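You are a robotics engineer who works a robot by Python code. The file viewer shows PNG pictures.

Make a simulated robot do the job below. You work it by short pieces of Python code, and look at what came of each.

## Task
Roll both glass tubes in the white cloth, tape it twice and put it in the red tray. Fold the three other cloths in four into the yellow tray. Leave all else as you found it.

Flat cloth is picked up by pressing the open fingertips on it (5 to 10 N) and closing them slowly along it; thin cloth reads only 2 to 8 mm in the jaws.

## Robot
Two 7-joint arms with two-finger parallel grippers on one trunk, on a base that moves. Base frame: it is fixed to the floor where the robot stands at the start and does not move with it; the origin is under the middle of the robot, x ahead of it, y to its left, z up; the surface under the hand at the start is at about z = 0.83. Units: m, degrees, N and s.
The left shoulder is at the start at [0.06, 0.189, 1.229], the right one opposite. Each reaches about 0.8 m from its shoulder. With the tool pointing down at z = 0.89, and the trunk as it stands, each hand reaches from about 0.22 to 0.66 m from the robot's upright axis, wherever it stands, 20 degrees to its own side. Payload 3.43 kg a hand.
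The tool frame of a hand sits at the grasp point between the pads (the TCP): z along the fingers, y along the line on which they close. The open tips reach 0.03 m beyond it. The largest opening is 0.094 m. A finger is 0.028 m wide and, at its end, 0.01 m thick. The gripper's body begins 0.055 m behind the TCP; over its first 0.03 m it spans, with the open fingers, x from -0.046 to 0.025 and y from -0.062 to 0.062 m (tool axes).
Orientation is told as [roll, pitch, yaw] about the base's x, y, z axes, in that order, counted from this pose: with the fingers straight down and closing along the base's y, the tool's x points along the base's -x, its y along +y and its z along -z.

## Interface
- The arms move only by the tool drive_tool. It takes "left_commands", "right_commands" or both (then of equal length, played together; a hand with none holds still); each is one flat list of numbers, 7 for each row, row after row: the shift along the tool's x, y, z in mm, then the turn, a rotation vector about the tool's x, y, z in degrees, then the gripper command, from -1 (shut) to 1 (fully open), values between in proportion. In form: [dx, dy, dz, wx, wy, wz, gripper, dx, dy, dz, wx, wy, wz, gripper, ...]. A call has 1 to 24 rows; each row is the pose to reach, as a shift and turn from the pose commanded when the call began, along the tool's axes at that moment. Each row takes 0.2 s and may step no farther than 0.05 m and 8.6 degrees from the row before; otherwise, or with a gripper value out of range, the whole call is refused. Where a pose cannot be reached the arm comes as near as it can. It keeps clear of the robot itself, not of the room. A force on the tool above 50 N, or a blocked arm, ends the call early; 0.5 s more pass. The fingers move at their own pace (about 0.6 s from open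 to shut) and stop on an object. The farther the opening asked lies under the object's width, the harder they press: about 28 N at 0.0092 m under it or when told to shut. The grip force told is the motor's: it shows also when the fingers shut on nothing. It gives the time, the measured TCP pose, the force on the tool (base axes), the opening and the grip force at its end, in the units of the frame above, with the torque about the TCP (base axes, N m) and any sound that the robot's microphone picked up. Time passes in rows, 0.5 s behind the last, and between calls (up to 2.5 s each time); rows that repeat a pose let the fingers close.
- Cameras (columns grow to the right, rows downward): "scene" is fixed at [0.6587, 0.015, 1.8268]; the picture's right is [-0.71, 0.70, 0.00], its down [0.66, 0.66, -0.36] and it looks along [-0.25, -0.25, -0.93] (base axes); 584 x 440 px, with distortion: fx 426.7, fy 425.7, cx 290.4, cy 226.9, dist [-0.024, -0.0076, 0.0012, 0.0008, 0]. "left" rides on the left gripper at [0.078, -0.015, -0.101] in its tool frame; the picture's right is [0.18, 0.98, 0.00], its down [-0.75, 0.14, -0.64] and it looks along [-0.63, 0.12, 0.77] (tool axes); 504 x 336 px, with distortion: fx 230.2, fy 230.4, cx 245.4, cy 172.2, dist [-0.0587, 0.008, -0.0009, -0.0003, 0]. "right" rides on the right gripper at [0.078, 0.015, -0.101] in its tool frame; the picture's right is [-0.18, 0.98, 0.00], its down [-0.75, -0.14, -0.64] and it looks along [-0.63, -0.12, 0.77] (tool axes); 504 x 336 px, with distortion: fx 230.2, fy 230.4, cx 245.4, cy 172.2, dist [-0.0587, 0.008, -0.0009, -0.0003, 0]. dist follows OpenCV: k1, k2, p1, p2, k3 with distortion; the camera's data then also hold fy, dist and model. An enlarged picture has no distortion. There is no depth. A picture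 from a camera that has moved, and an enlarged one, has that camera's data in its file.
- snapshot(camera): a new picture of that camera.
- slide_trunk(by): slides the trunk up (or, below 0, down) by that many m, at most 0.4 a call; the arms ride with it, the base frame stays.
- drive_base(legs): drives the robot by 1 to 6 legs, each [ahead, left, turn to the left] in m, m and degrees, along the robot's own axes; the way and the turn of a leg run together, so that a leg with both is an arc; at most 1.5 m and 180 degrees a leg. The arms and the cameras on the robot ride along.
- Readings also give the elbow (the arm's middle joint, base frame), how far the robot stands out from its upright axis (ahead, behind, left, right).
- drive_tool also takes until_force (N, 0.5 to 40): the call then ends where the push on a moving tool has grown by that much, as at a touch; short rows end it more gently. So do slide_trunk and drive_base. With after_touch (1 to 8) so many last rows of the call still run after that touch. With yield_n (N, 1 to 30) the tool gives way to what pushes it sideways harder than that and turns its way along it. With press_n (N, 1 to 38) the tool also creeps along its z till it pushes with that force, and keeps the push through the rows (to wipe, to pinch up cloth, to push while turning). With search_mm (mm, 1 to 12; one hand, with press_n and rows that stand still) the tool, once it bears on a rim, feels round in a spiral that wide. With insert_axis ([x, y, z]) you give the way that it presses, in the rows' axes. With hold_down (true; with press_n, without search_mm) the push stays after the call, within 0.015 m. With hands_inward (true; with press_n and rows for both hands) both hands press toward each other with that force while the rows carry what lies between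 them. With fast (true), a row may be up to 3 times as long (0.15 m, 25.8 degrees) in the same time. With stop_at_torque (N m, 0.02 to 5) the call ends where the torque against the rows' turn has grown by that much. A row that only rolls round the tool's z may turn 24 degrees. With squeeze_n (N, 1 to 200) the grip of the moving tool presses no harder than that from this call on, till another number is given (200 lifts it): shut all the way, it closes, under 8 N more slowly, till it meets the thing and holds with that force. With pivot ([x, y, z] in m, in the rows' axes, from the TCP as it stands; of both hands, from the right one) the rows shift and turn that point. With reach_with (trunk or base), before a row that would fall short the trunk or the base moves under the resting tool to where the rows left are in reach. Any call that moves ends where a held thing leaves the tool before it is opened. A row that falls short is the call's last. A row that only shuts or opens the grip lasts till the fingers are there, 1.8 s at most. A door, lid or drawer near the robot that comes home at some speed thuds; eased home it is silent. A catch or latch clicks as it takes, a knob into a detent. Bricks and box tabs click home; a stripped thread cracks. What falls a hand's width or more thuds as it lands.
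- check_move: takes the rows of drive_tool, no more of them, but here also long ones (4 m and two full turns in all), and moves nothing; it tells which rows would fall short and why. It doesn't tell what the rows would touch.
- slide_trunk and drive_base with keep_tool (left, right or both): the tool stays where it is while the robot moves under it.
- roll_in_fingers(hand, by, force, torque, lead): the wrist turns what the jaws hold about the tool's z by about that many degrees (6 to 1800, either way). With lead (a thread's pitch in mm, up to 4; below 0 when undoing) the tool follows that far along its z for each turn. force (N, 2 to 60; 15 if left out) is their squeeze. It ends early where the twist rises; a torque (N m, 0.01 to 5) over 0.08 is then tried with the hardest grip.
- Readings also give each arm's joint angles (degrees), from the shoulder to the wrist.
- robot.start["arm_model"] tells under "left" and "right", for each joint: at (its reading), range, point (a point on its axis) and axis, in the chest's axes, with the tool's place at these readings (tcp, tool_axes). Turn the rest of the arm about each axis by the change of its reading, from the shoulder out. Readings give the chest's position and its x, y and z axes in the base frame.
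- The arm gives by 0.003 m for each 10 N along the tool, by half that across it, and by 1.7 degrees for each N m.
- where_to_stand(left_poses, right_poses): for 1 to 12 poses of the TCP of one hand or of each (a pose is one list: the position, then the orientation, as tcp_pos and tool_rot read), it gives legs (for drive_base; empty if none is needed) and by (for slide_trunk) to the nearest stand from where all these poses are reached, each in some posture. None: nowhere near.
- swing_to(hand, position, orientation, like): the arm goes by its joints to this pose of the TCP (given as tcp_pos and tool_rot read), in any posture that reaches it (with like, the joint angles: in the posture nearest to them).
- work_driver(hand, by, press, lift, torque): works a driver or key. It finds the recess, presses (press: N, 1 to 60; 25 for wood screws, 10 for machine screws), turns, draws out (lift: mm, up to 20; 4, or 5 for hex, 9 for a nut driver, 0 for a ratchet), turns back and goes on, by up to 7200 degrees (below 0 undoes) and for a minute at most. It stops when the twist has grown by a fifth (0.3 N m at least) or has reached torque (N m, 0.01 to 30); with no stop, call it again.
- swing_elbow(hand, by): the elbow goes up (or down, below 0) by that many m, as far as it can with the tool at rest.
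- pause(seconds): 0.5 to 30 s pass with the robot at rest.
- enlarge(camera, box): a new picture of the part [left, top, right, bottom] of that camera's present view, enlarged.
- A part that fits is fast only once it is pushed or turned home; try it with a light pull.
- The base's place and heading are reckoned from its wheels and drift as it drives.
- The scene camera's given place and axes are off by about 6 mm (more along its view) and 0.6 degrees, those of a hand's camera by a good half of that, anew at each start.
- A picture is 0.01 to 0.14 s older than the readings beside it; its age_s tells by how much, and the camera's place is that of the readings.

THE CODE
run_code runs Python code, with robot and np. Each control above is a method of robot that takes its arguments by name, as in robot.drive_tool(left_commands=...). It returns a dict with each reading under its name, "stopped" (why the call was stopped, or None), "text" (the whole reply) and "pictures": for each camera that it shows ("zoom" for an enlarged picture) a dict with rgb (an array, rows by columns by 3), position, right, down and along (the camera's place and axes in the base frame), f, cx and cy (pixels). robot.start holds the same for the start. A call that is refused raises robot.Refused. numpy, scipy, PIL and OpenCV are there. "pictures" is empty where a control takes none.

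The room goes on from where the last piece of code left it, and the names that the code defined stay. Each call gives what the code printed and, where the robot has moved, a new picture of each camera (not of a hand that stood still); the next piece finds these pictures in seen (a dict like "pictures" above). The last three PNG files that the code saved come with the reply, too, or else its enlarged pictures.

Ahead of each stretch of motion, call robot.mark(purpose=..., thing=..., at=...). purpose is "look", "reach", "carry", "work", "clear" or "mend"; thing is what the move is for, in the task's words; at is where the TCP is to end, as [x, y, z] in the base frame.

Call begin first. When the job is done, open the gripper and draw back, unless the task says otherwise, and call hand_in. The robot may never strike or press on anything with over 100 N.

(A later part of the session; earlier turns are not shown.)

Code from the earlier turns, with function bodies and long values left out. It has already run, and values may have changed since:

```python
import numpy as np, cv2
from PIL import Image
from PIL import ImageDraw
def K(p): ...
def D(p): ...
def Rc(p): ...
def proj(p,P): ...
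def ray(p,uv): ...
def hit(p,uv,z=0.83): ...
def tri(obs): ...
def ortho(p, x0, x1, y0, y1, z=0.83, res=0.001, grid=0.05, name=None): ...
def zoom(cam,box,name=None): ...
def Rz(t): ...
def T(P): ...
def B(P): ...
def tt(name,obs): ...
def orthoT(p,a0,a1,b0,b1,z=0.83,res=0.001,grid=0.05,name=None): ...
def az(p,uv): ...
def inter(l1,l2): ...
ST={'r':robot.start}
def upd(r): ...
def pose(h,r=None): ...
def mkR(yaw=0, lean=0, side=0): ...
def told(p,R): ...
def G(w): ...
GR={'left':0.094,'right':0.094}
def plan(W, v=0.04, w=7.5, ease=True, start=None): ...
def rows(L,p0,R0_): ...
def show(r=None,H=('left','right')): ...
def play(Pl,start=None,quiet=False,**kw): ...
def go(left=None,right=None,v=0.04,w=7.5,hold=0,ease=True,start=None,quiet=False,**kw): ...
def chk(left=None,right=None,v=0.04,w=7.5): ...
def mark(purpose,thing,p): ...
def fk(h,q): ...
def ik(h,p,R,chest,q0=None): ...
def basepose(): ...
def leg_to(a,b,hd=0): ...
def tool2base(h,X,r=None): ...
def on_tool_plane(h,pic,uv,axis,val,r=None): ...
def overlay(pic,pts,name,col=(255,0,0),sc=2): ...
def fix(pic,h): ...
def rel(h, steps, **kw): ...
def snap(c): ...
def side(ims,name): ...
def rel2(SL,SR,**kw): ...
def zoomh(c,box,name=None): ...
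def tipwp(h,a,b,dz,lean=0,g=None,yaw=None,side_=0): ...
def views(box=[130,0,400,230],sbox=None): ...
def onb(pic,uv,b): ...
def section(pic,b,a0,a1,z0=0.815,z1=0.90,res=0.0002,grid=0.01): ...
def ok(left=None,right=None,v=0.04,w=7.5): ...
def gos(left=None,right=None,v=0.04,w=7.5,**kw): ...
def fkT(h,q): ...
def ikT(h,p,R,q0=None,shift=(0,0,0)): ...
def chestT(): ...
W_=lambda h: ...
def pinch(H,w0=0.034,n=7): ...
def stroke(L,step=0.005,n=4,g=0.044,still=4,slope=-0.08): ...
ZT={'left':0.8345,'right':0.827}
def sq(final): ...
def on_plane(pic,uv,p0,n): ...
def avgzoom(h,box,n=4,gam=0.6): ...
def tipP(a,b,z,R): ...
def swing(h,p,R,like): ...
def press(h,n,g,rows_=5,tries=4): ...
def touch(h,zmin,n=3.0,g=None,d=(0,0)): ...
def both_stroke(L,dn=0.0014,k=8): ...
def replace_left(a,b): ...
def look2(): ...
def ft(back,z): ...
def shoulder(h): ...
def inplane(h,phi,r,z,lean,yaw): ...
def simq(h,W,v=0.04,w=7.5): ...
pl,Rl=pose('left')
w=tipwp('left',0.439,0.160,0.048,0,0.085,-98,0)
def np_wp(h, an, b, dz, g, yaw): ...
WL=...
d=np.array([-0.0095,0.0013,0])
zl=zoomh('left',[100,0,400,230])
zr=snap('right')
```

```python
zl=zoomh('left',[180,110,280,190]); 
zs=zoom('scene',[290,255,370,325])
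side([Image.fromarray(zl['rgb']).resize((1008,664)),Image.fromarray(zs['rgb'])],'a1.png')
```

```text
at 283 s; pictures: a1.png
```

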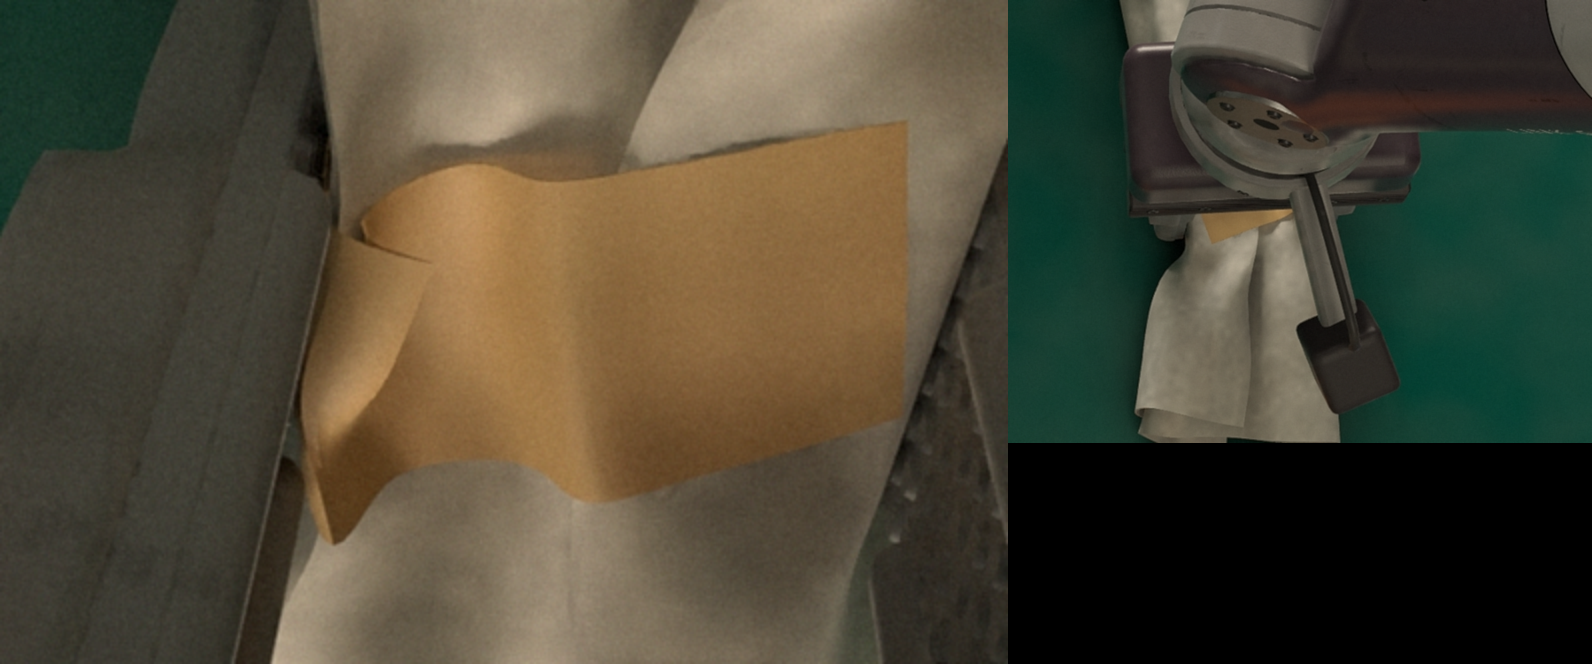

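```python
mark('clear','the roll',pose('left')[0])
d=np.array([0.004,-0.0006,0])
r=rel('left',[(d*0.3,0.052),(d*0.7,0.062),(d,0.07)])
zl=zoomh('left',[160,90,300,200]); zr=snap('right')
side([Image.fromarray(zl['rgb']).resize((1008,664)),Image.fromarray(zr['rgb'])],'a1.png')
```

```text
left p [0.4258 0.1609 0.8703] z [ 0.01 -0.01 -1.  ] y [ 0.99 -0.14  0.01] F [-0.8 -0.4  0.1] open 0.0704 grip 0.0 q [-30.2, 47.1, 13.6, 77.6, 0.2, 41.1, -67.9]
at 284 s; pictures: scene, left, a1.png
```

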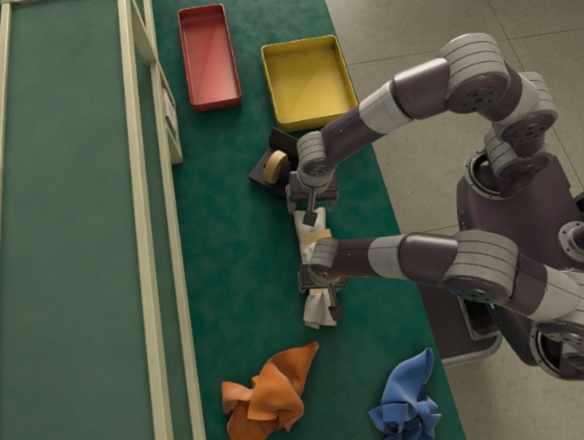

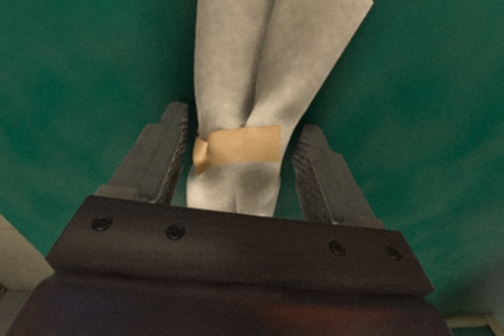

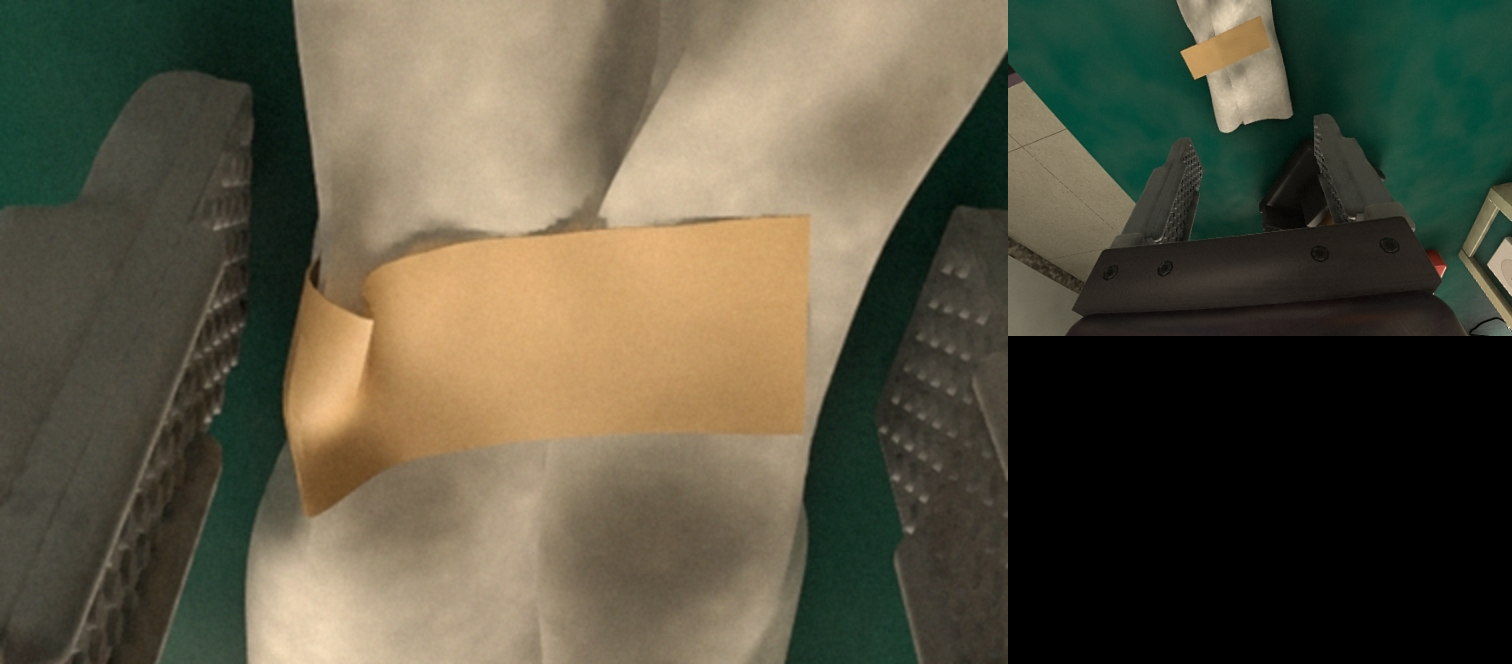

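```python
pl,Rl=pose('left')
WL=[(pl+[0,0,0.035],Rl,0.074),(np.array([0.41,0.23,0.95]),mkR(-95),0.06),(np.array([0.37,0.37,0.99]),mkR(-90),0.05)]
pr,Rr_=pose('right')
WR=[(pr,Rr_,0.078),(pr+[0,0.005,-0.01],Rr_,0.082),tipwp('right',0.424,0.038,0.055,0,0.085,-96,0)]
mark('reach','first tape\'s free end',WR[-1][0])
gos(left=WL,right=WR)
zr=zoomh('right',[100,0,400,230]); zs=zoom('scene',[260,190,410,335])
side([Image.fromarray(zr['rgb']).resize((756,504)),orthoT(zr,0.35,0.50,-0.03,0.13,z=0.845,res=0.0003,grid=0.01)],'a1.png')
orthoT(zs,0.33,0.52,-0.07,0.28,z=0.845,res=0.0004,grid=0.02,name='a2.png')
```

```text
8 rows: every row is in reach
left p [0.3701 0.3706 0.991 ] z [ 0.  0. -1.] y [ 1.   -0.01  0.  ] F [-0.5 -0.3  0.1] open 0.0493 grip 0.0 q [-5.3, 14.2, 16.9, 106.1, -0.2, 42.8, -85.0]
right p [0.4238 0.0387 0.9124] z [-0.  0. -1.] y [ 0.99 -0.11 -0.  ] F [-0.3  0.1  0.2] open 0.0849 grip 0.0 q [-1.8, 31.7, 16.1, 95.8, 0.1, 36.4, 97.8]
at 287 s; pictures: scene, right, left, a1.png, a2.png
```

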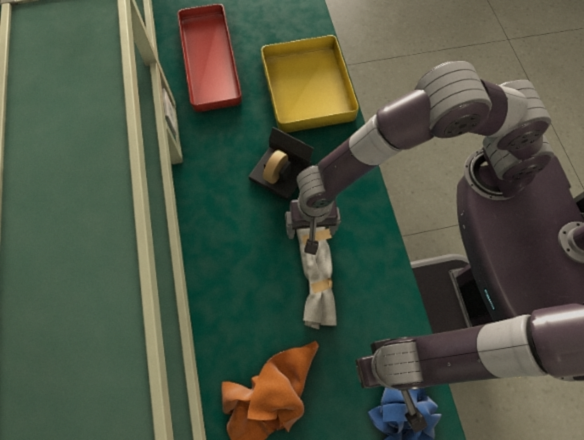

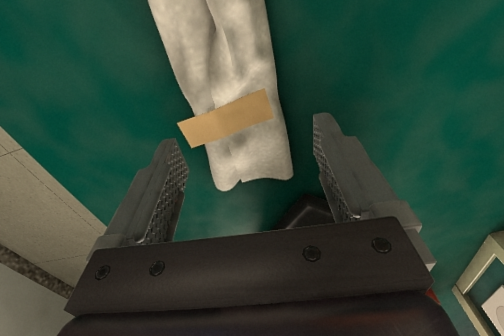

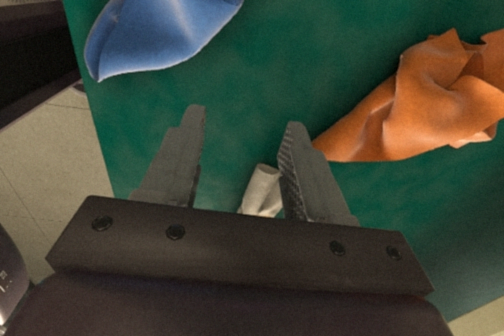

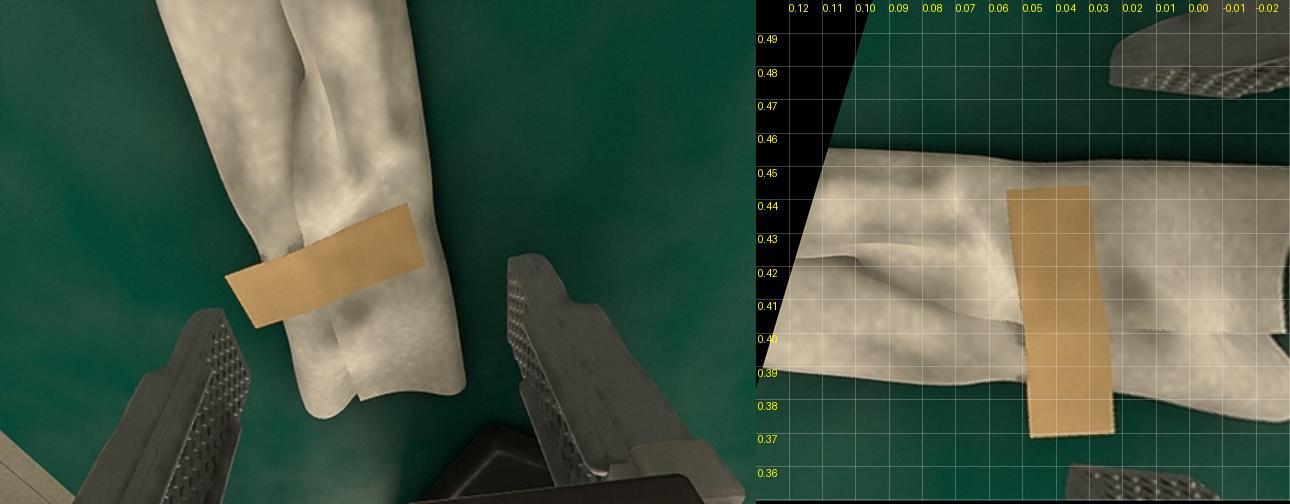

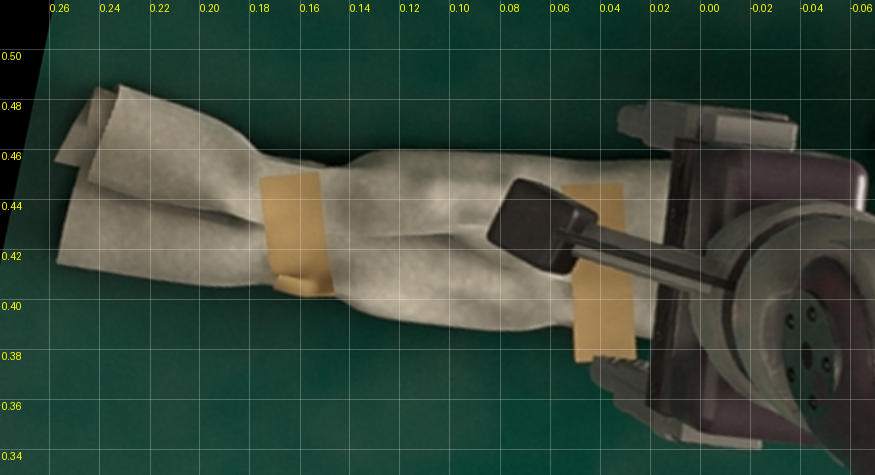

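```python
WR=[np_wp('right',0.388,0.041,0.038,0.08,-94),np_wp('right',0.387,0.041,0.026,0.08,-94),np_wp('right',0.3835,0.041,0.016,0.08,-94),np_wp('right',0.383,0.041,0.005,0.08,-94)]
mark('work','fold the tape end down round the roll',WR[-1][0])
gos(right=WR,v=[0.02,0.008,0.008,0.008])
zr=zoomh('right',[130,40,360,230],'a1.png')
```

```text
7 rows: every row is in reach
right p [0.423  0.0353 0.8621] z [ 0. -0. -1.] y [ 1.   -0.07  0.  ] F [-0.4 -0.1  1. ] open 0.0801 grip 0.0 q [-1.3, 37.1, 19.1, 94.0, 0.0, 29.6, 95.3]
at 288 s; pictures: scene, right, a1.png
```

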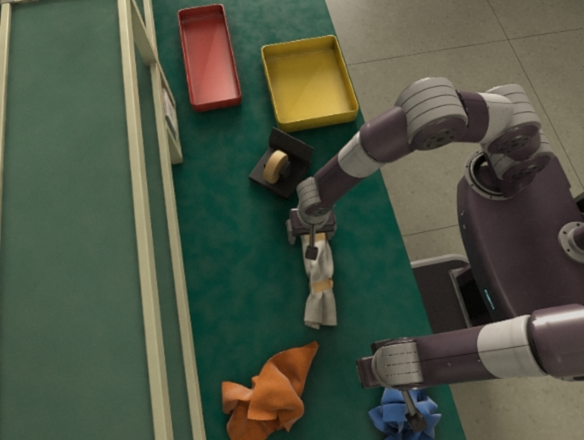

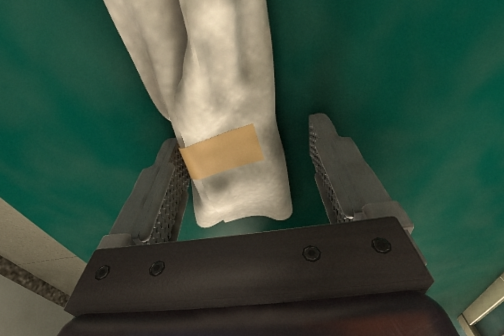

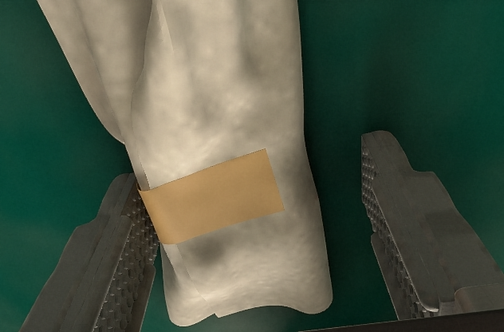

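```python
d=np.array([-0.0125,0.001,0.001])
r=rel('right',[(d*0.25,0.072),(d*0.5,0.064),(d*0.75,0.056),(d,0.048),(d,0.043),(d,0.04),(d,0.04)],squeeze_n=7)
z1=zoomh('right',[130,40,360,230])
d=np.array([0.004,-0.0003,0])
r=rel('right',[(d*0.3,0.054),(d*0.7,0.066),(d,0.078)])
z2=zoomh('right',[130,40,360,230])
side([Image.fromarray(z1['rgb']).resize((756,504)),Image.fromarray(z2['rgb']).resize((756,504))],'a1.png')
```

```text
right p [0.4109 0.0368 0.8629] z [-0. -0. -1.] y [ 1.   -0.07 -0.  ] F [-1.  -0.1  2.5] open 0.0447 grip 6.8 q [-1.6, 35.2, 20.1, 96.5, -0.1, 28.2, 95.7]
right p [0.4144 0.0361 0.8628] z [ 0. -0. -1.] y [ 1.   -0.07  0.  ] F [-0.4 -0.   0.5] open 0.0777 grip 0.1 q [-1.5, 35.6, 20.0, 96.0, -0.3, 28.2, 95.8]
at 293 s; pictures: scene, right, a1.png
```

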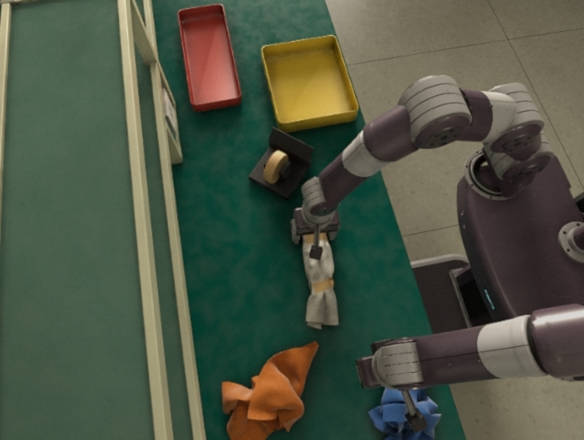

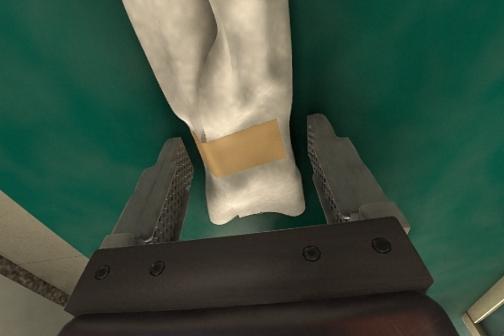

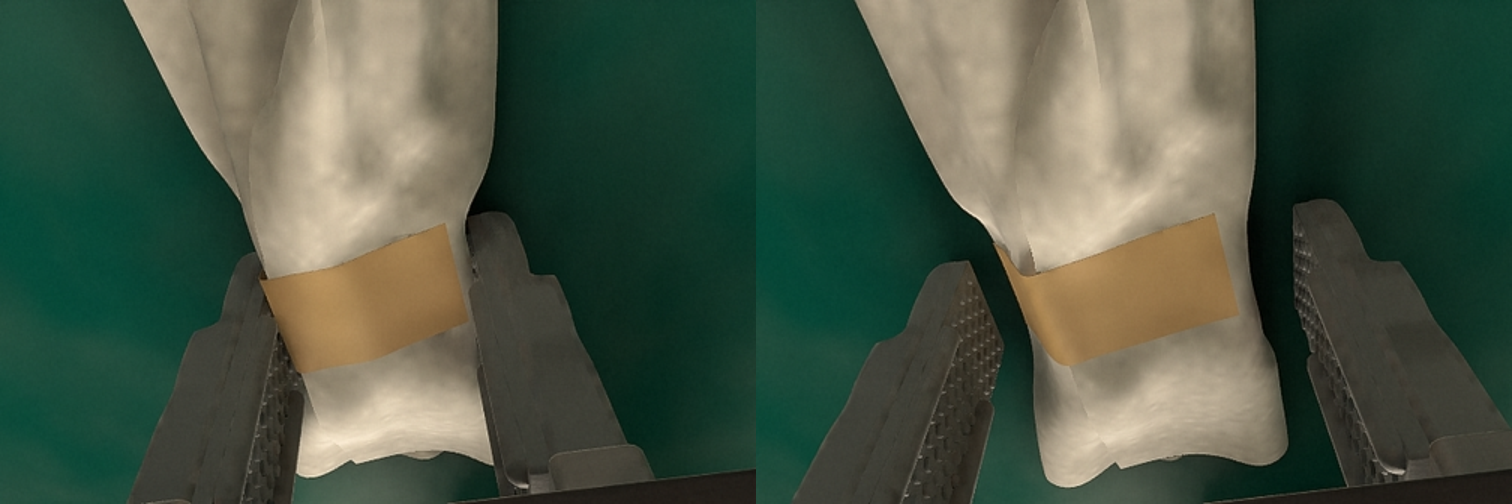

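```python
WR=[tipwp('right',0.417,0.06,0.014,0,0.09,-95,0),tipwp('right',0.420,0.09,0.012,0,0.09,-96,0),tipwp('right',0.420,0.105,0.004,0,0.086,-97,0)]
mark('reach','the roll',WR[-1][0])
gos(right=WR,v=0.025)
d=np.array([-0.003,0,0])
r=rel('right',[(d*0.3,0.074),(d*0.6,0.062),(d,0.052),(d,0.044),(d,0.036),(d,0.03),(d,0.02),(d,0.02)],squeeze_n=12)
zr=zoomh('right',[100,0,400,230]); 
Image.fromarray(zr['rgb']).resize((756,504)).save('a1.png')
```

```text
4 rows: every row is in reach
right p [0.4207 0.1042 0.861 ] z [-0. -0. -1.] y [ 0.99 -0.12  0.  ] F [-0.3  0.1  0.3] open 0.0867 grip 0.0 q [-10.9, 38.0, 19.0, 92.5, -0.3, 30.4, 108.3]
right p [0.4175 0.104  0.8605] z [-0.01 -0.   -1.  ] y [ 0.99 -0.12 -0.01] F [-0.5 -0.2  0.1] open 0.0315 grip 10.3 q [-10.9, 37.7, 19.2, 92.9, -0.2, 30.5, 108.2]
at 303 s; pictures: scene, right, a1.png
```

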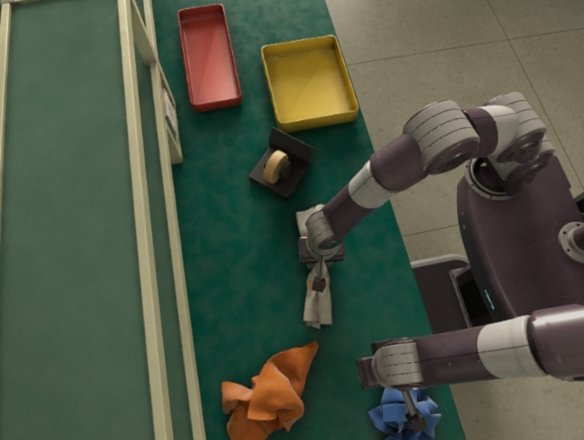

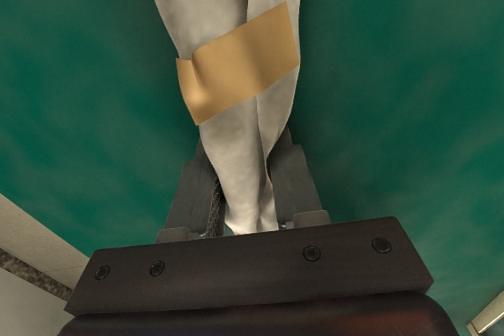

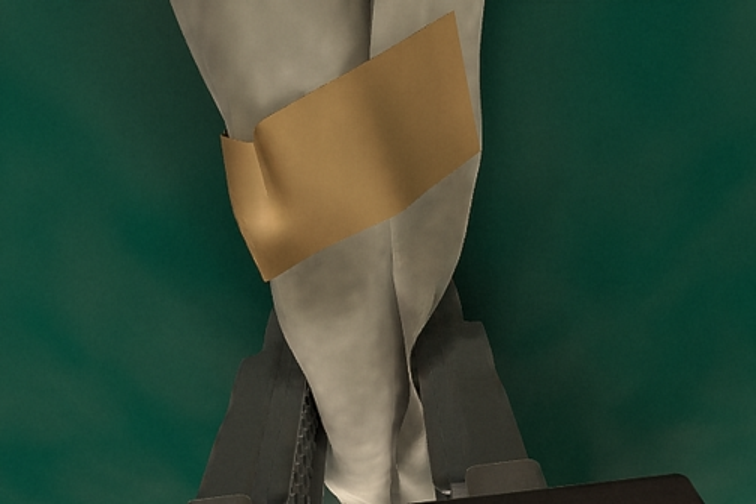

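```python
zs=zoom('scene',[260,190,410,335]); L=snap('left')
zl=zoomh('left',[200,120,330,230])
orthoT(zs,0.33,0.52,-0.07,0.28,z=0.845,res=0.0004,grid=0.02,name='a2.png')
Image.fromarray(zl['rgb']).resize((756,504)).save('a1.png')
print(ST['r']['right_ft_torque'],ST['r']['right_wrist_force'])
```

```text
[-0.02, -0.07, 0.01] [-0.5, 0.1, 0.1]
at 303 s; pictures: a2.png, a1.png
```

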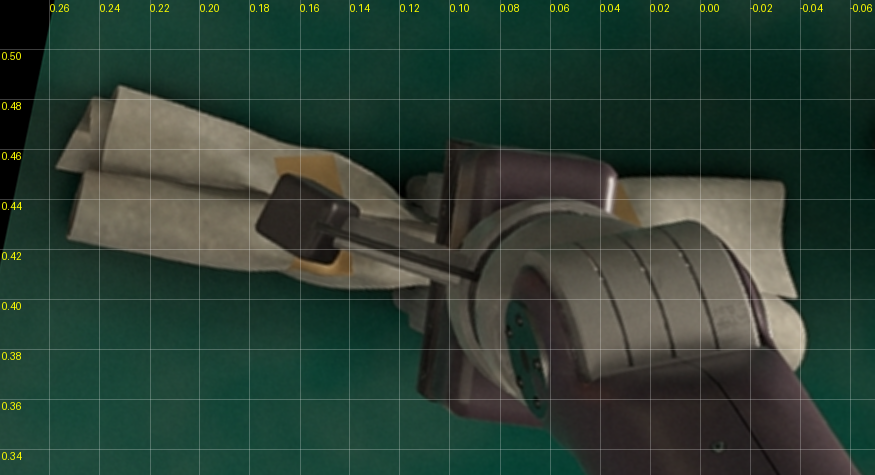

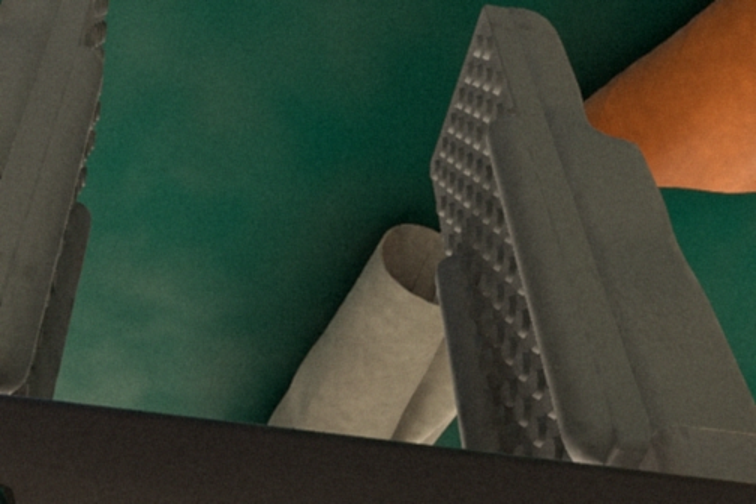

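```python
print(ST['r']['stands out'],ST['r']['trunk travel left (down, up)'],ST['r']['chest position'])
zt=zoom('scene',[160,0,370,150])
orthoT(zt,0.18,0.75,-0.82,-0.22,z=0.865,res=0.0007,grid=0.05,name='a1.png')
print(ST['r']['text'][-900:])
```

```text
[0.52, 0.26, 0.26, 0.27] [-0.672, 0.318] [0.0759, 0.206, 1.0995]
orce: [-0.7, 0.1, 0.3]
left_mean force: [-0.63, 0.18, 0.17]
left_ft_torque: [-0.02, -0.08, -0.01]
left_opening: 0.0493
left_grasp_force: 0.0
left_joint angles: [-5.3, 14.2, 16.9, 106.0, -0.2, 42.8, -84.9]
left_elbow: [0.345, 0.24, 1.372]
right_tcp_pos: [0.4069, -0.1399, 0.8605]
right_tool_rot: [-0.3, -0.2, -130.0]
right_wrist_force: [-0.5, 0.1, 0.1]
right_mean force: [-0.14, 0.03, 0.45]
right_ft_torque: [-0.02, -0.07, 0.01]
right_opening: 0.0315
right_grasp_force: 10.3
right_joint angles: [-10.9, 37.7, 19.2, 92.9, -0.2, 30.5, 108.2]
right_elbow: [0.253, -0.0771, 1.2829]
right joints allow a turn about the tool's z of: [60.0, -280.0]
trunk travel left (down, up): [-0.672, 0.318]
robot x, y, heading: [0.0754, 0.2059, -32.9]
stands out: [0.52, 0.26, 0.26, 0.27]
chest position: [0.0759, 0.206, 1.0995]
chest axes: [[0.8396, -0.5432, -0.0018], [0.5432, 0.8396, -0.0002], [0.0016, -0.0009, 1.0]]
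at 303 s; pictures: a1.png
```

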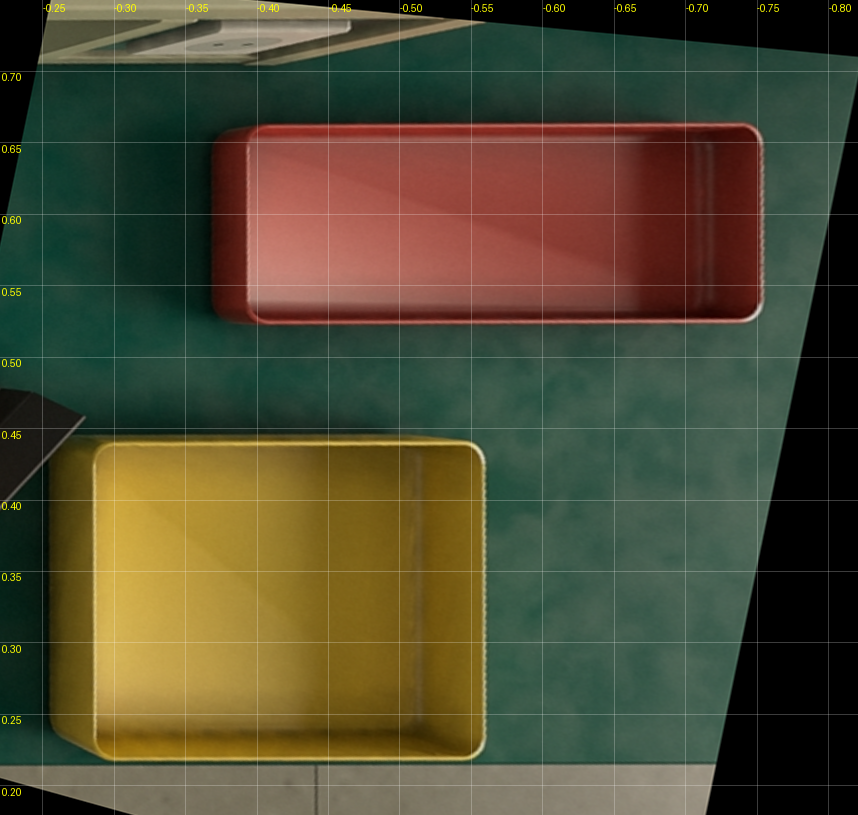

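```python
q=ST['r']['right_joint angles']
for da in (0,0.02,0.04):
  for dz in (0.06,0.12):
    for ln in (4,10):
        p,R,_=tipwp('right',0.590,-0.574,0.008,ln,0,-90,0)
        print(da,dz,ln,ikT('right',p,R,q,shift=(da,-0.52,dz)),ikT('right',p+[0,0,0.09],R,q,shift=(da,-0.52,dz)))
```

```text
0 0.06 4 (array([  8.,  85., -12.,  50.,   1.,  53.,  81.]), 1.4) (array([  8.,  71., -12.,  61.,   1.,  53.,  81.]), 9.2)
0 0.06 10 (array([ 9., 72.,  4., 53.,  2., 41., 80.]), 0.0) (array([ 9., 61.,  4., 57.,  2., 48., 80.]), 0.0)
0 0.12 4 (array([  8.,  96., -12.,  39.,   1.,  53.,  81.]), 1.8) (array([  8.,  80., -12.,  54.,   1.,  53.,  81.]), 3.1)
0 0.12 10 (array([ 9., 83.,  3., 46.,  2., 39., 80.]), 0.0) (array([ 9., 68.,  5., 55.,  2., 43., 80.]), 0.0)
0.02 0.06 4 (array([ 8., 73.,  3., 51.,  1., 48., 81.]), 0.0) (array([  8.,  69., -12.,  66.,   1.,  53.,  81.]), 1.7)
0.02 0.06 10 (array([ 9., 67.,  8., 60.,  3., 36., 79.]), 0.0) (array([ 9., 56.,  7., 64.,  2., 43., 80.]), 0.0)
0.02 0.12 4 (array([ 8., 84.,  1., 45.,  1., 46., 81.]), 0.0) (array([ 8., 69.,  3., 54.,  1., 50., 81.]), 0.0)
0.02 0.12 10 (array([ 9., 76.,  7., 54.,  3., 33., 79.]), 0.0) (array([ 9., 62.,  8., 62.,  3., 38., 79.]), 0.0)
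0.04 0.06 4 (array([ 9., 67.,  7., 59.,  1., 43., 81.]), 0.0) (array([ 9., 57.,  6., 63.,  1., 50., 81.]), 0.0)
0.04 0.06 10 (array([ 9., 62., 11., 66.,  3., 31., 78.]), 0.0) (array([ 9., 51.,  9., 71.,  3., 39., 79.]), 0.0)
0.04 0.12 4 (array([ 9., 77.,  6., 53.,  1., 40., 81.]), 0.0) (array([ 9., 63.,  7., 61.,  1., 45., 81.]), 0.0)
0.04 0.12 10 (array([ 9., 71., 11., 60.,  3., 28., 78.]), 0.0) (array([ 9., 58., 11., 68.,  3., 33., 79.]), 0.0)
at 303 s; pictures: none, as the robot has not moved
```

```python
pr,Rr_=pose('right')
mark('carry','the roll to the red tray',[0.585,-0.574,0.868])
GR['right']=0.02
gos(right=[(pr+[0,0,0.02],Rr_,0.02),(pr+[0,0,0.05],mkR(-93),0.02)],v=0.02)
print(ST['r']['right_ft_torque'],ST['r']['right_wrist_force'])
zs=zoom('scene',[260,190,410,335]); zl=zoomh('left',[180,100,330,230])
orthoT(zs,0.33,0.52,-0.07,0.28,z=0.895,res=0.0004,grid=0.02,name='a2.png')
Image.fromarray(zl['rgb']).resize((756,504)).save('a1.png')
```

```text
4 rows: every row is in reach
right p [0.4172 0.1036 0.9113] z [ 0.01  0.   -1.  ] y [ 1.   -0.05  0.01] F [-0.3  0.3 -1.1] open 0.0315 grip 9.2 q [-10.8, 31.2, 17.1, 95.5, 0.3, 35.8, 103.7]
[-0.1, -0.01, -0.01] [-0.1, 0.4, -1.1]
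at 304 s; pictures: scene, right, a2.png, a1.png
```

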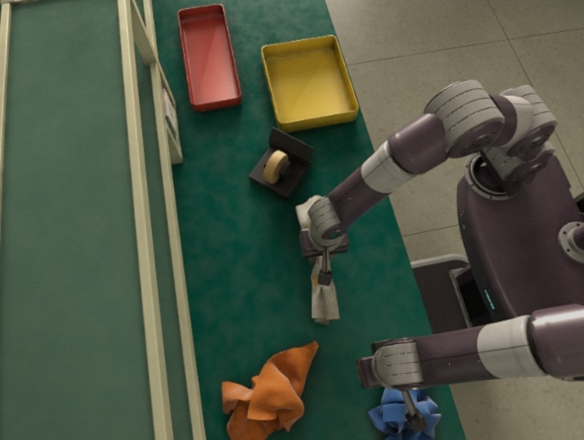

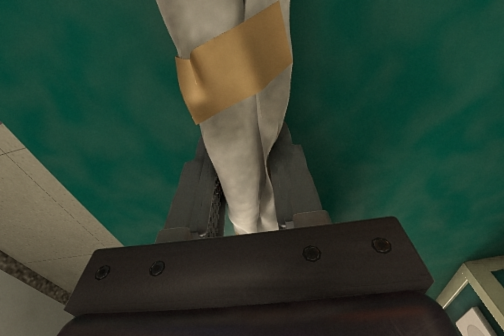

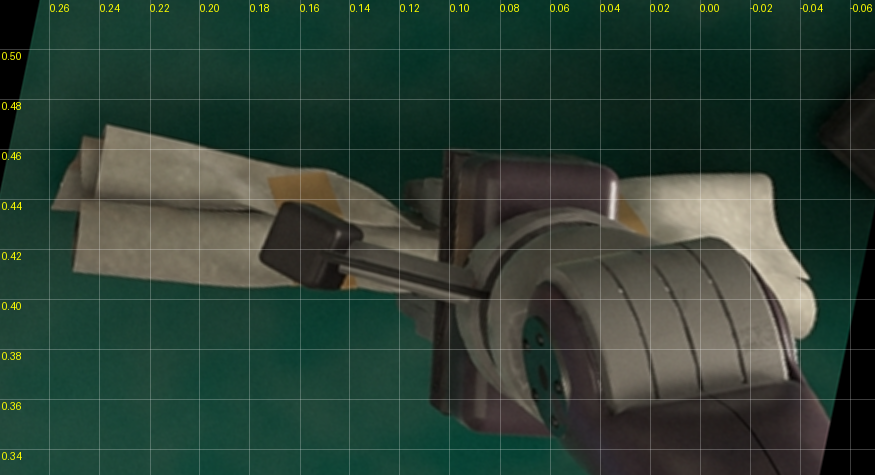

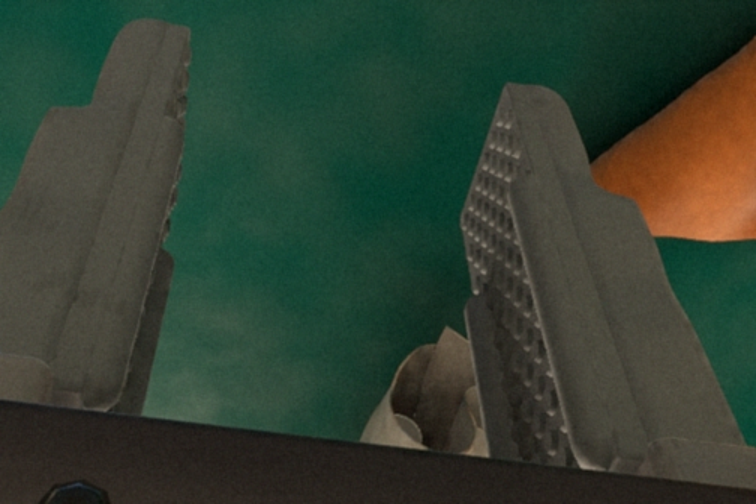

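```python
r=upd(robot.slide_trunk(by=0.085)); show(r)
lg=leg_to(-0.045,-0.31,0); print(lg)
r=upd(robot.drive_base(legs=[lg])); show(r); print(basepose(),r['chest position'])
zt=zoom('scene',[160,0,400,200])
orthoT(zt,0.18,0.75,-0.82,-0.15,z=0.865,res=0.0007,grid=0.05,name='a1.png')
```

```text
left p [0.3708 0.3703 1.0761] z [ 0.  0. -1.] y [ 1. -0.  0.] F [-0.7 -0.1  0.1] open 0.0493 grip 0.0 q [-5.3, 15.0, 15.7, 106.7, -0.2, 42.5, -84.9]
right p [0.4182 0.1039 0.9949] z [ 0.01  0.   -1.  ] y [ 1.   -0.05  0.01] F [-0.3 -0.2 -1.3] open 0.0315 grip 10.4 q [-10.8, 31.5, 17.2, 95.3, 0.3, 35.6, 103.8]
[0.0034800284014469616, -0.5237822109132237, -0.06226381912601653]
left p [ 0.373  -0.1679  1.0766] z [ 0.  0. -1.] y [ 1. -0.  0.] F [-0.5 -0.2  0.3] open 0.0493 grip 0.1 q [-5.3, 14.9, 15.7, 106.8, -0.2, 42.5, -84.8]
right p [ 0.4201 -0.4344  0.9959] z [ 0.01  0.   -1.  ] y [ 1.   -0.05  0.01] F [-0.5 -0.2 -1.4] open 0.0315 grip 10.3 q [-10.8, 31.3, 17.2, 95.4, 0.3, 35.7, 103.8]
(array([-0.0465, -0.3248]), np.float64(0.5622638191260165)) [-0.215, -0.2478, 1.1851]
at 325 s; pictures: scene, right, left, a1.png
```

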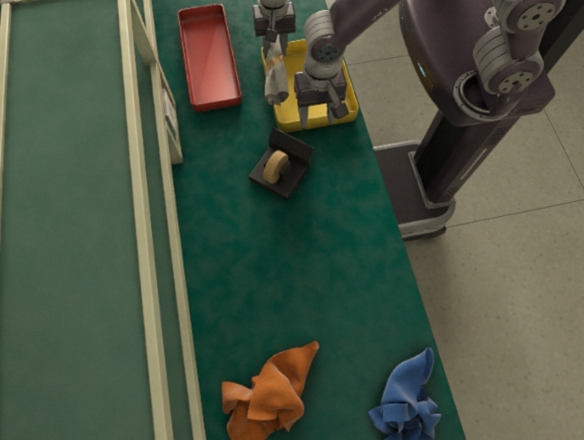

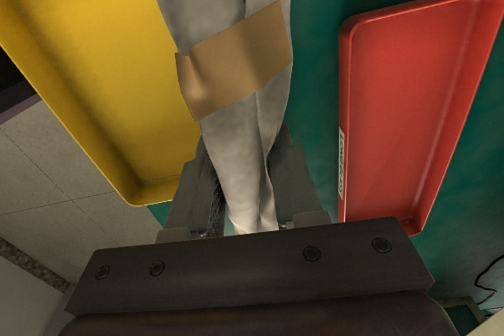

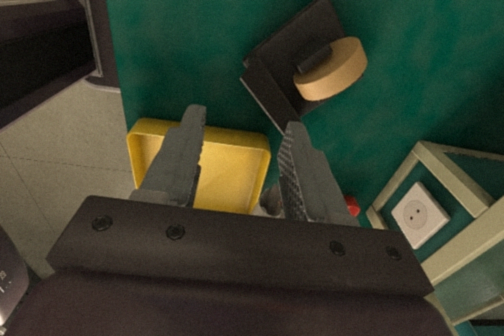

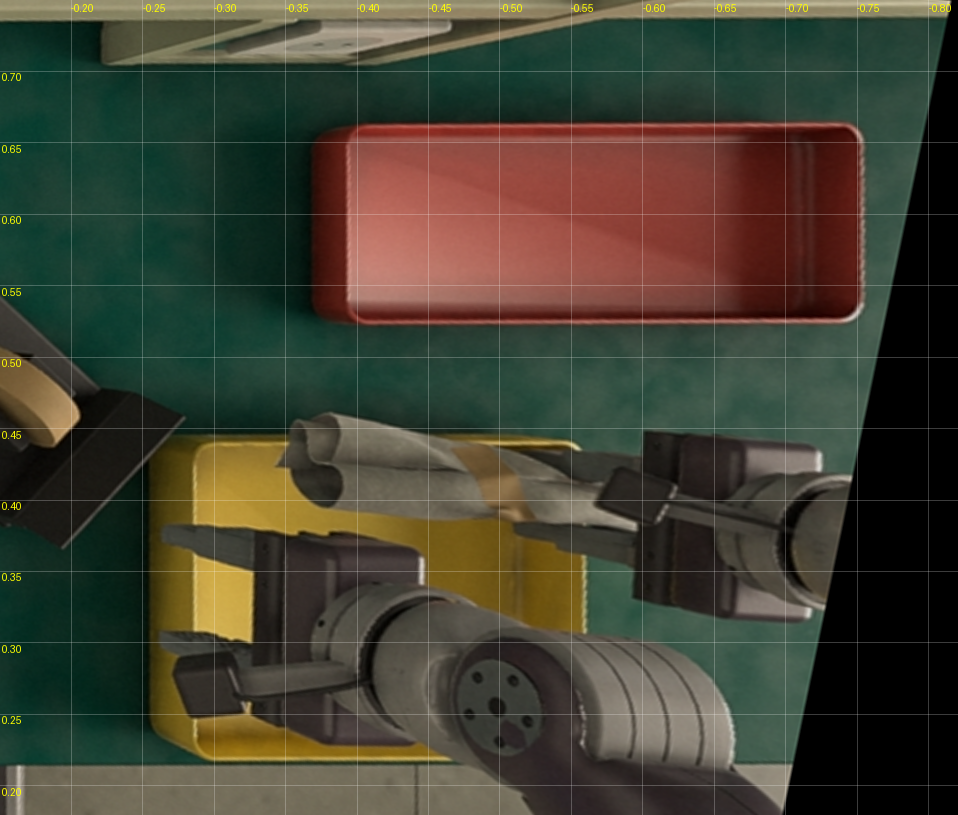

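```python
Rr=snap('right'); zr=zoomh('right',[290,0,504,260])
side([orthoT(Rr,0.45,0.75,-0.85,-0.30,z=0.862,res=0.0006,grid=0.02)],'a1.png')
zr2=zoomh('right',[310,110,400,220],'a2.png')
S=snap('scene')
# where the fingertips should be in the scene picture
p,R=pose('right'); pl,Rl=pose('left')
pts=[p+R@[x,y,0.03] for x in (0.014,) for y in (-0.016,0.016)]+[pl+Rl@[x,y,0.03] for x in (-0.014,0.014) for y in (-0.0247,0.0247)]
zt=zoom('scene',[240,10,380,140]); I=Image.fromarray(zt['rgb']).resize((zt['rgb'].shape[1]*2,zt['rgb'].shape[0]*2)); d=ImageDraw.Draw(I)
for u in proj(zt,B(np.array(pts))): d.ellipse([u[0]*2-3,u[1]*2-3,u[0]*2+3,u[1]*2+3],outline='red')
I.save('a3.png')
```

```text
at 325 s; pictures: a1.png, a2.png, a3.png
```

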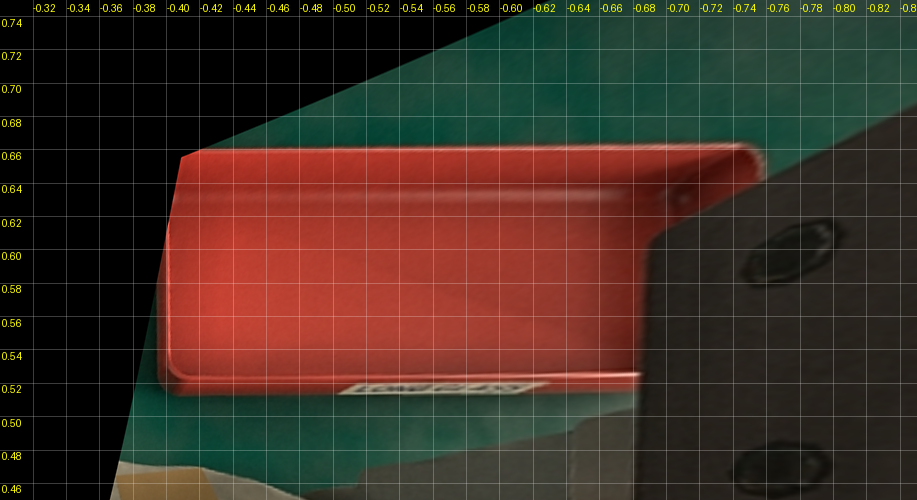

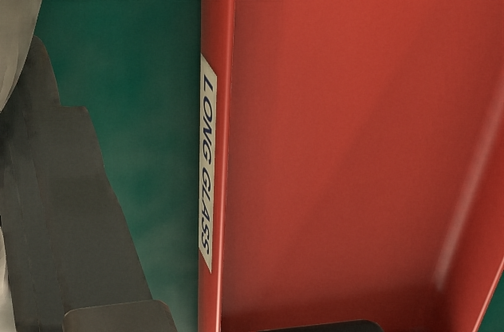

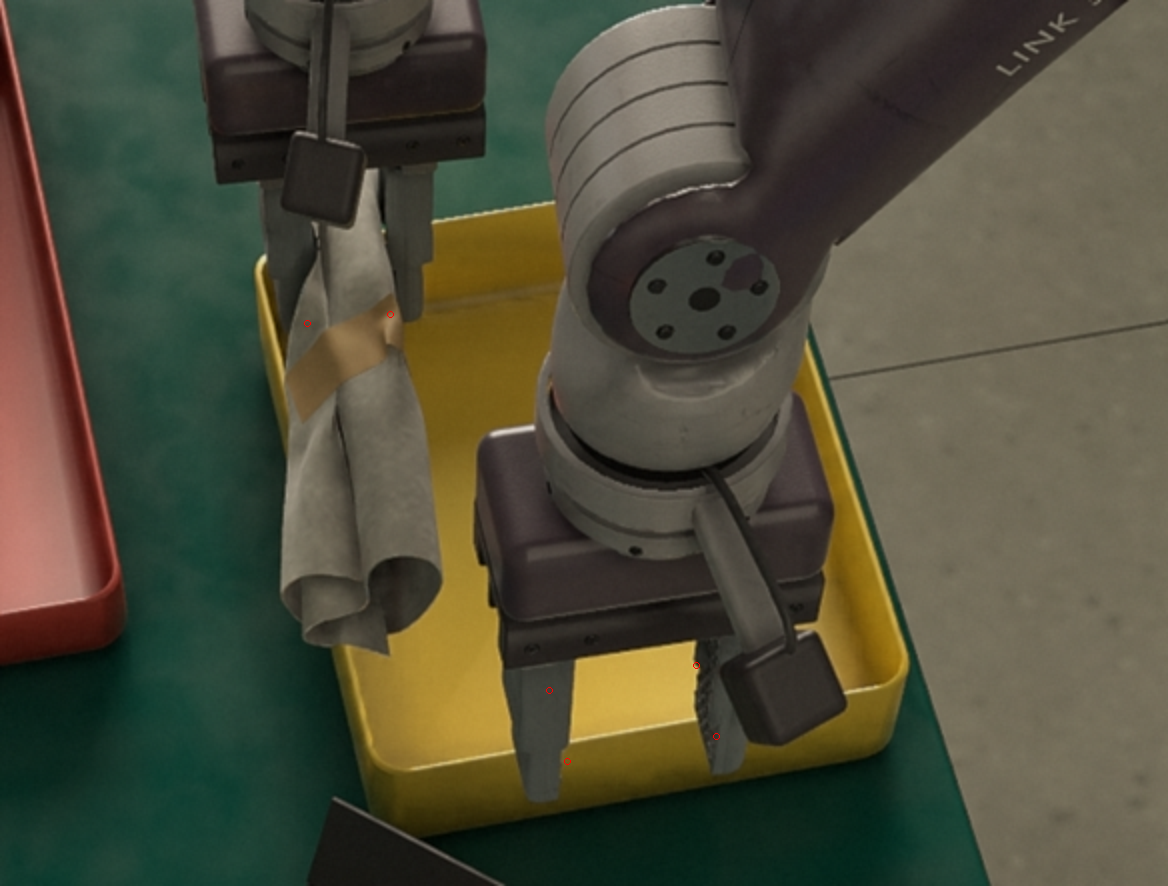

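```python
WR=[tipwp('right',0.54,-0.56,0.105,7,0.02,-89,0),tipwp('right',0.585,-0.583,0.065,10,0.02,-88,0),tipwp('right',0.586,-0.583,0.028,10,0.02,-88,0)]
mark('carry','the roll into the red tray',WR[-1][0]-[0,0,0.02])
gos(right=WR,v=[0.035,0.03,0.02])
zt=zoom('scene',[160,0,300,130],'a1.png')
```

```text
11 rows: every row is in reach
right p [ 0.5806 -0.5821  0.8845] z [ 0.17 -0.   -0.99] y [0.98 0.03 0.17] F [-0.2 -0.2 -1.3] open 0.0315 grip 10.0 q [7.5, 68.9, 8.4, 54.8, 1.6, 37.9, 79.5]
at 327 s; pictures: scene, right, a1.png
```

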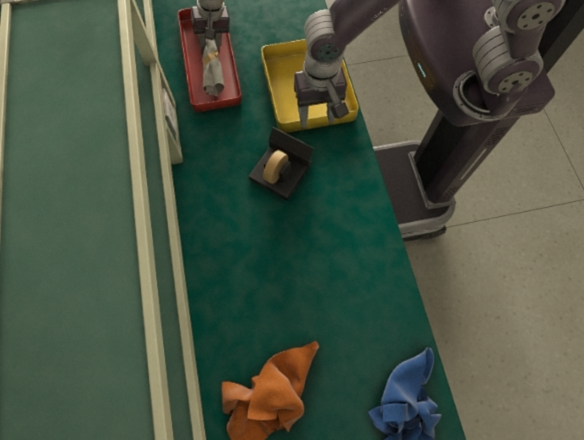

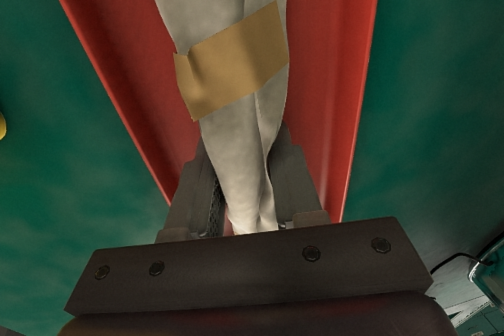

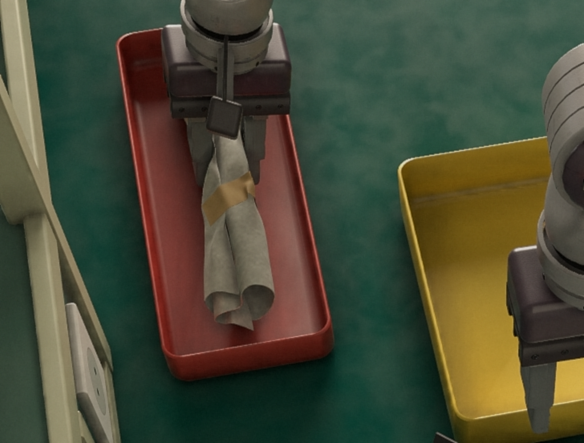

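```python
r=touch('right',ZT['right']+0.0295+0.003,n=3.5,g=0.02)
p,R=pose('right'); print('dz',p[2]+R[2,2]*0.03-ZT['right'], r['right_wrist_force'])
```

```text
right p [ 0.5817 -0.5821  0.8643] z [ 0.17 -0.   -0.99] y [0.98 0.03 0.17] F [-0.7 -0.1 -0.6] open 0.0315 grip 10.2 q [7.5, 72.1, 8.2, 52.5, 1.7, 37.2, 79.5]
STOPPED stopped in row 9 (right hand): the force on the tool changed by as much as was asked; the commanded pose now lies on the row's line, as far along as the tool got
dz 0.007748340640438611 [-0.6, 0.3, -0.6]
at 330 s; pictures: scene, right
```

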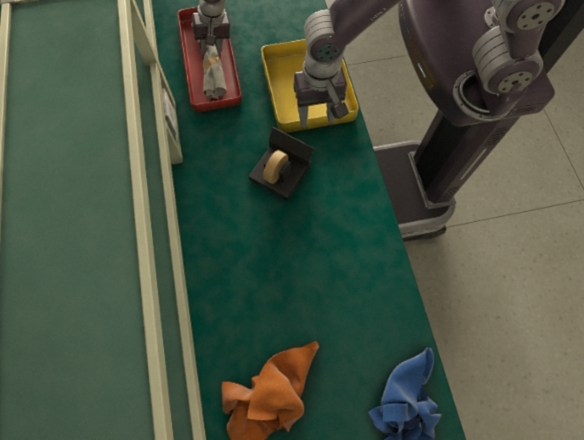

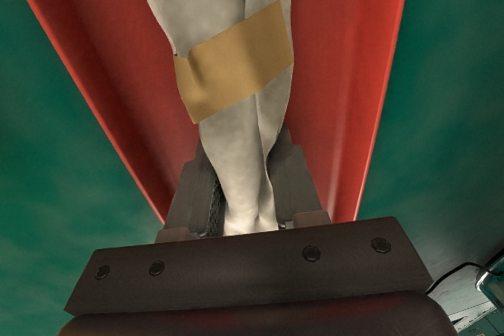

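```python
p,R=pose('right')
mark('clear','the roll',p+[-0.1,0.05,0.13])
r=rel('right',[([0,0,0],0.034),([0,0,0.0005],0.038),([0,0,0.001],0.042),([0,0,0.0015],0.047),([0,0,0.002],0.054),([0,0,0.003],0.064),([0,0,0.006],0.076)],squeeze_n=200)
z1=zoomh('right',[100,0,400,230])
p,R=pose('right')
WR=[(p-R[:,2]*0.06,R,0.076),(np.array([0.50,-0.56,0.985]),mkR(-90,5),0.06),(np.array([0.40,-0.52,1.03]),mkR(-90,0),0.05)]
gos(right=WR,v=0.04)
zt=zoom('scene',[160,0,300,130],'a2.png'); Rr=snap('right')
side([Image.fromarray(z1['rgb']),orthoT(Rr,0.48,0.70,-0.80,-0.36,z=0.845,res=0.0005,grid=0.02)],'a1.png')
```

```text
right p [ 0.5802 -0.5823  0.8698] z [ 0.18 -0.   -0.98] y [0.98 0.03 0.18] F [-0.4 -0.1  0.3] open 0.0757 grip 0.0 q [7.5, 70.8, 8.7, 53.6, 1.7, 36.7, 79.4]
8 rows: every row is in reach
right p [ 0.4009 -0.5205  1.0306] z [-0.  0. -1.] y [ 1.  0. -0.] F [-0.2  0.2  0. ] open 0.0515 grip 0.2 q [1.5, 22.5, 19.3, 100.0, 0.4, 38.4, 88.3]
at 334 s; pictures: scene, right, a2.png, a1.png
```

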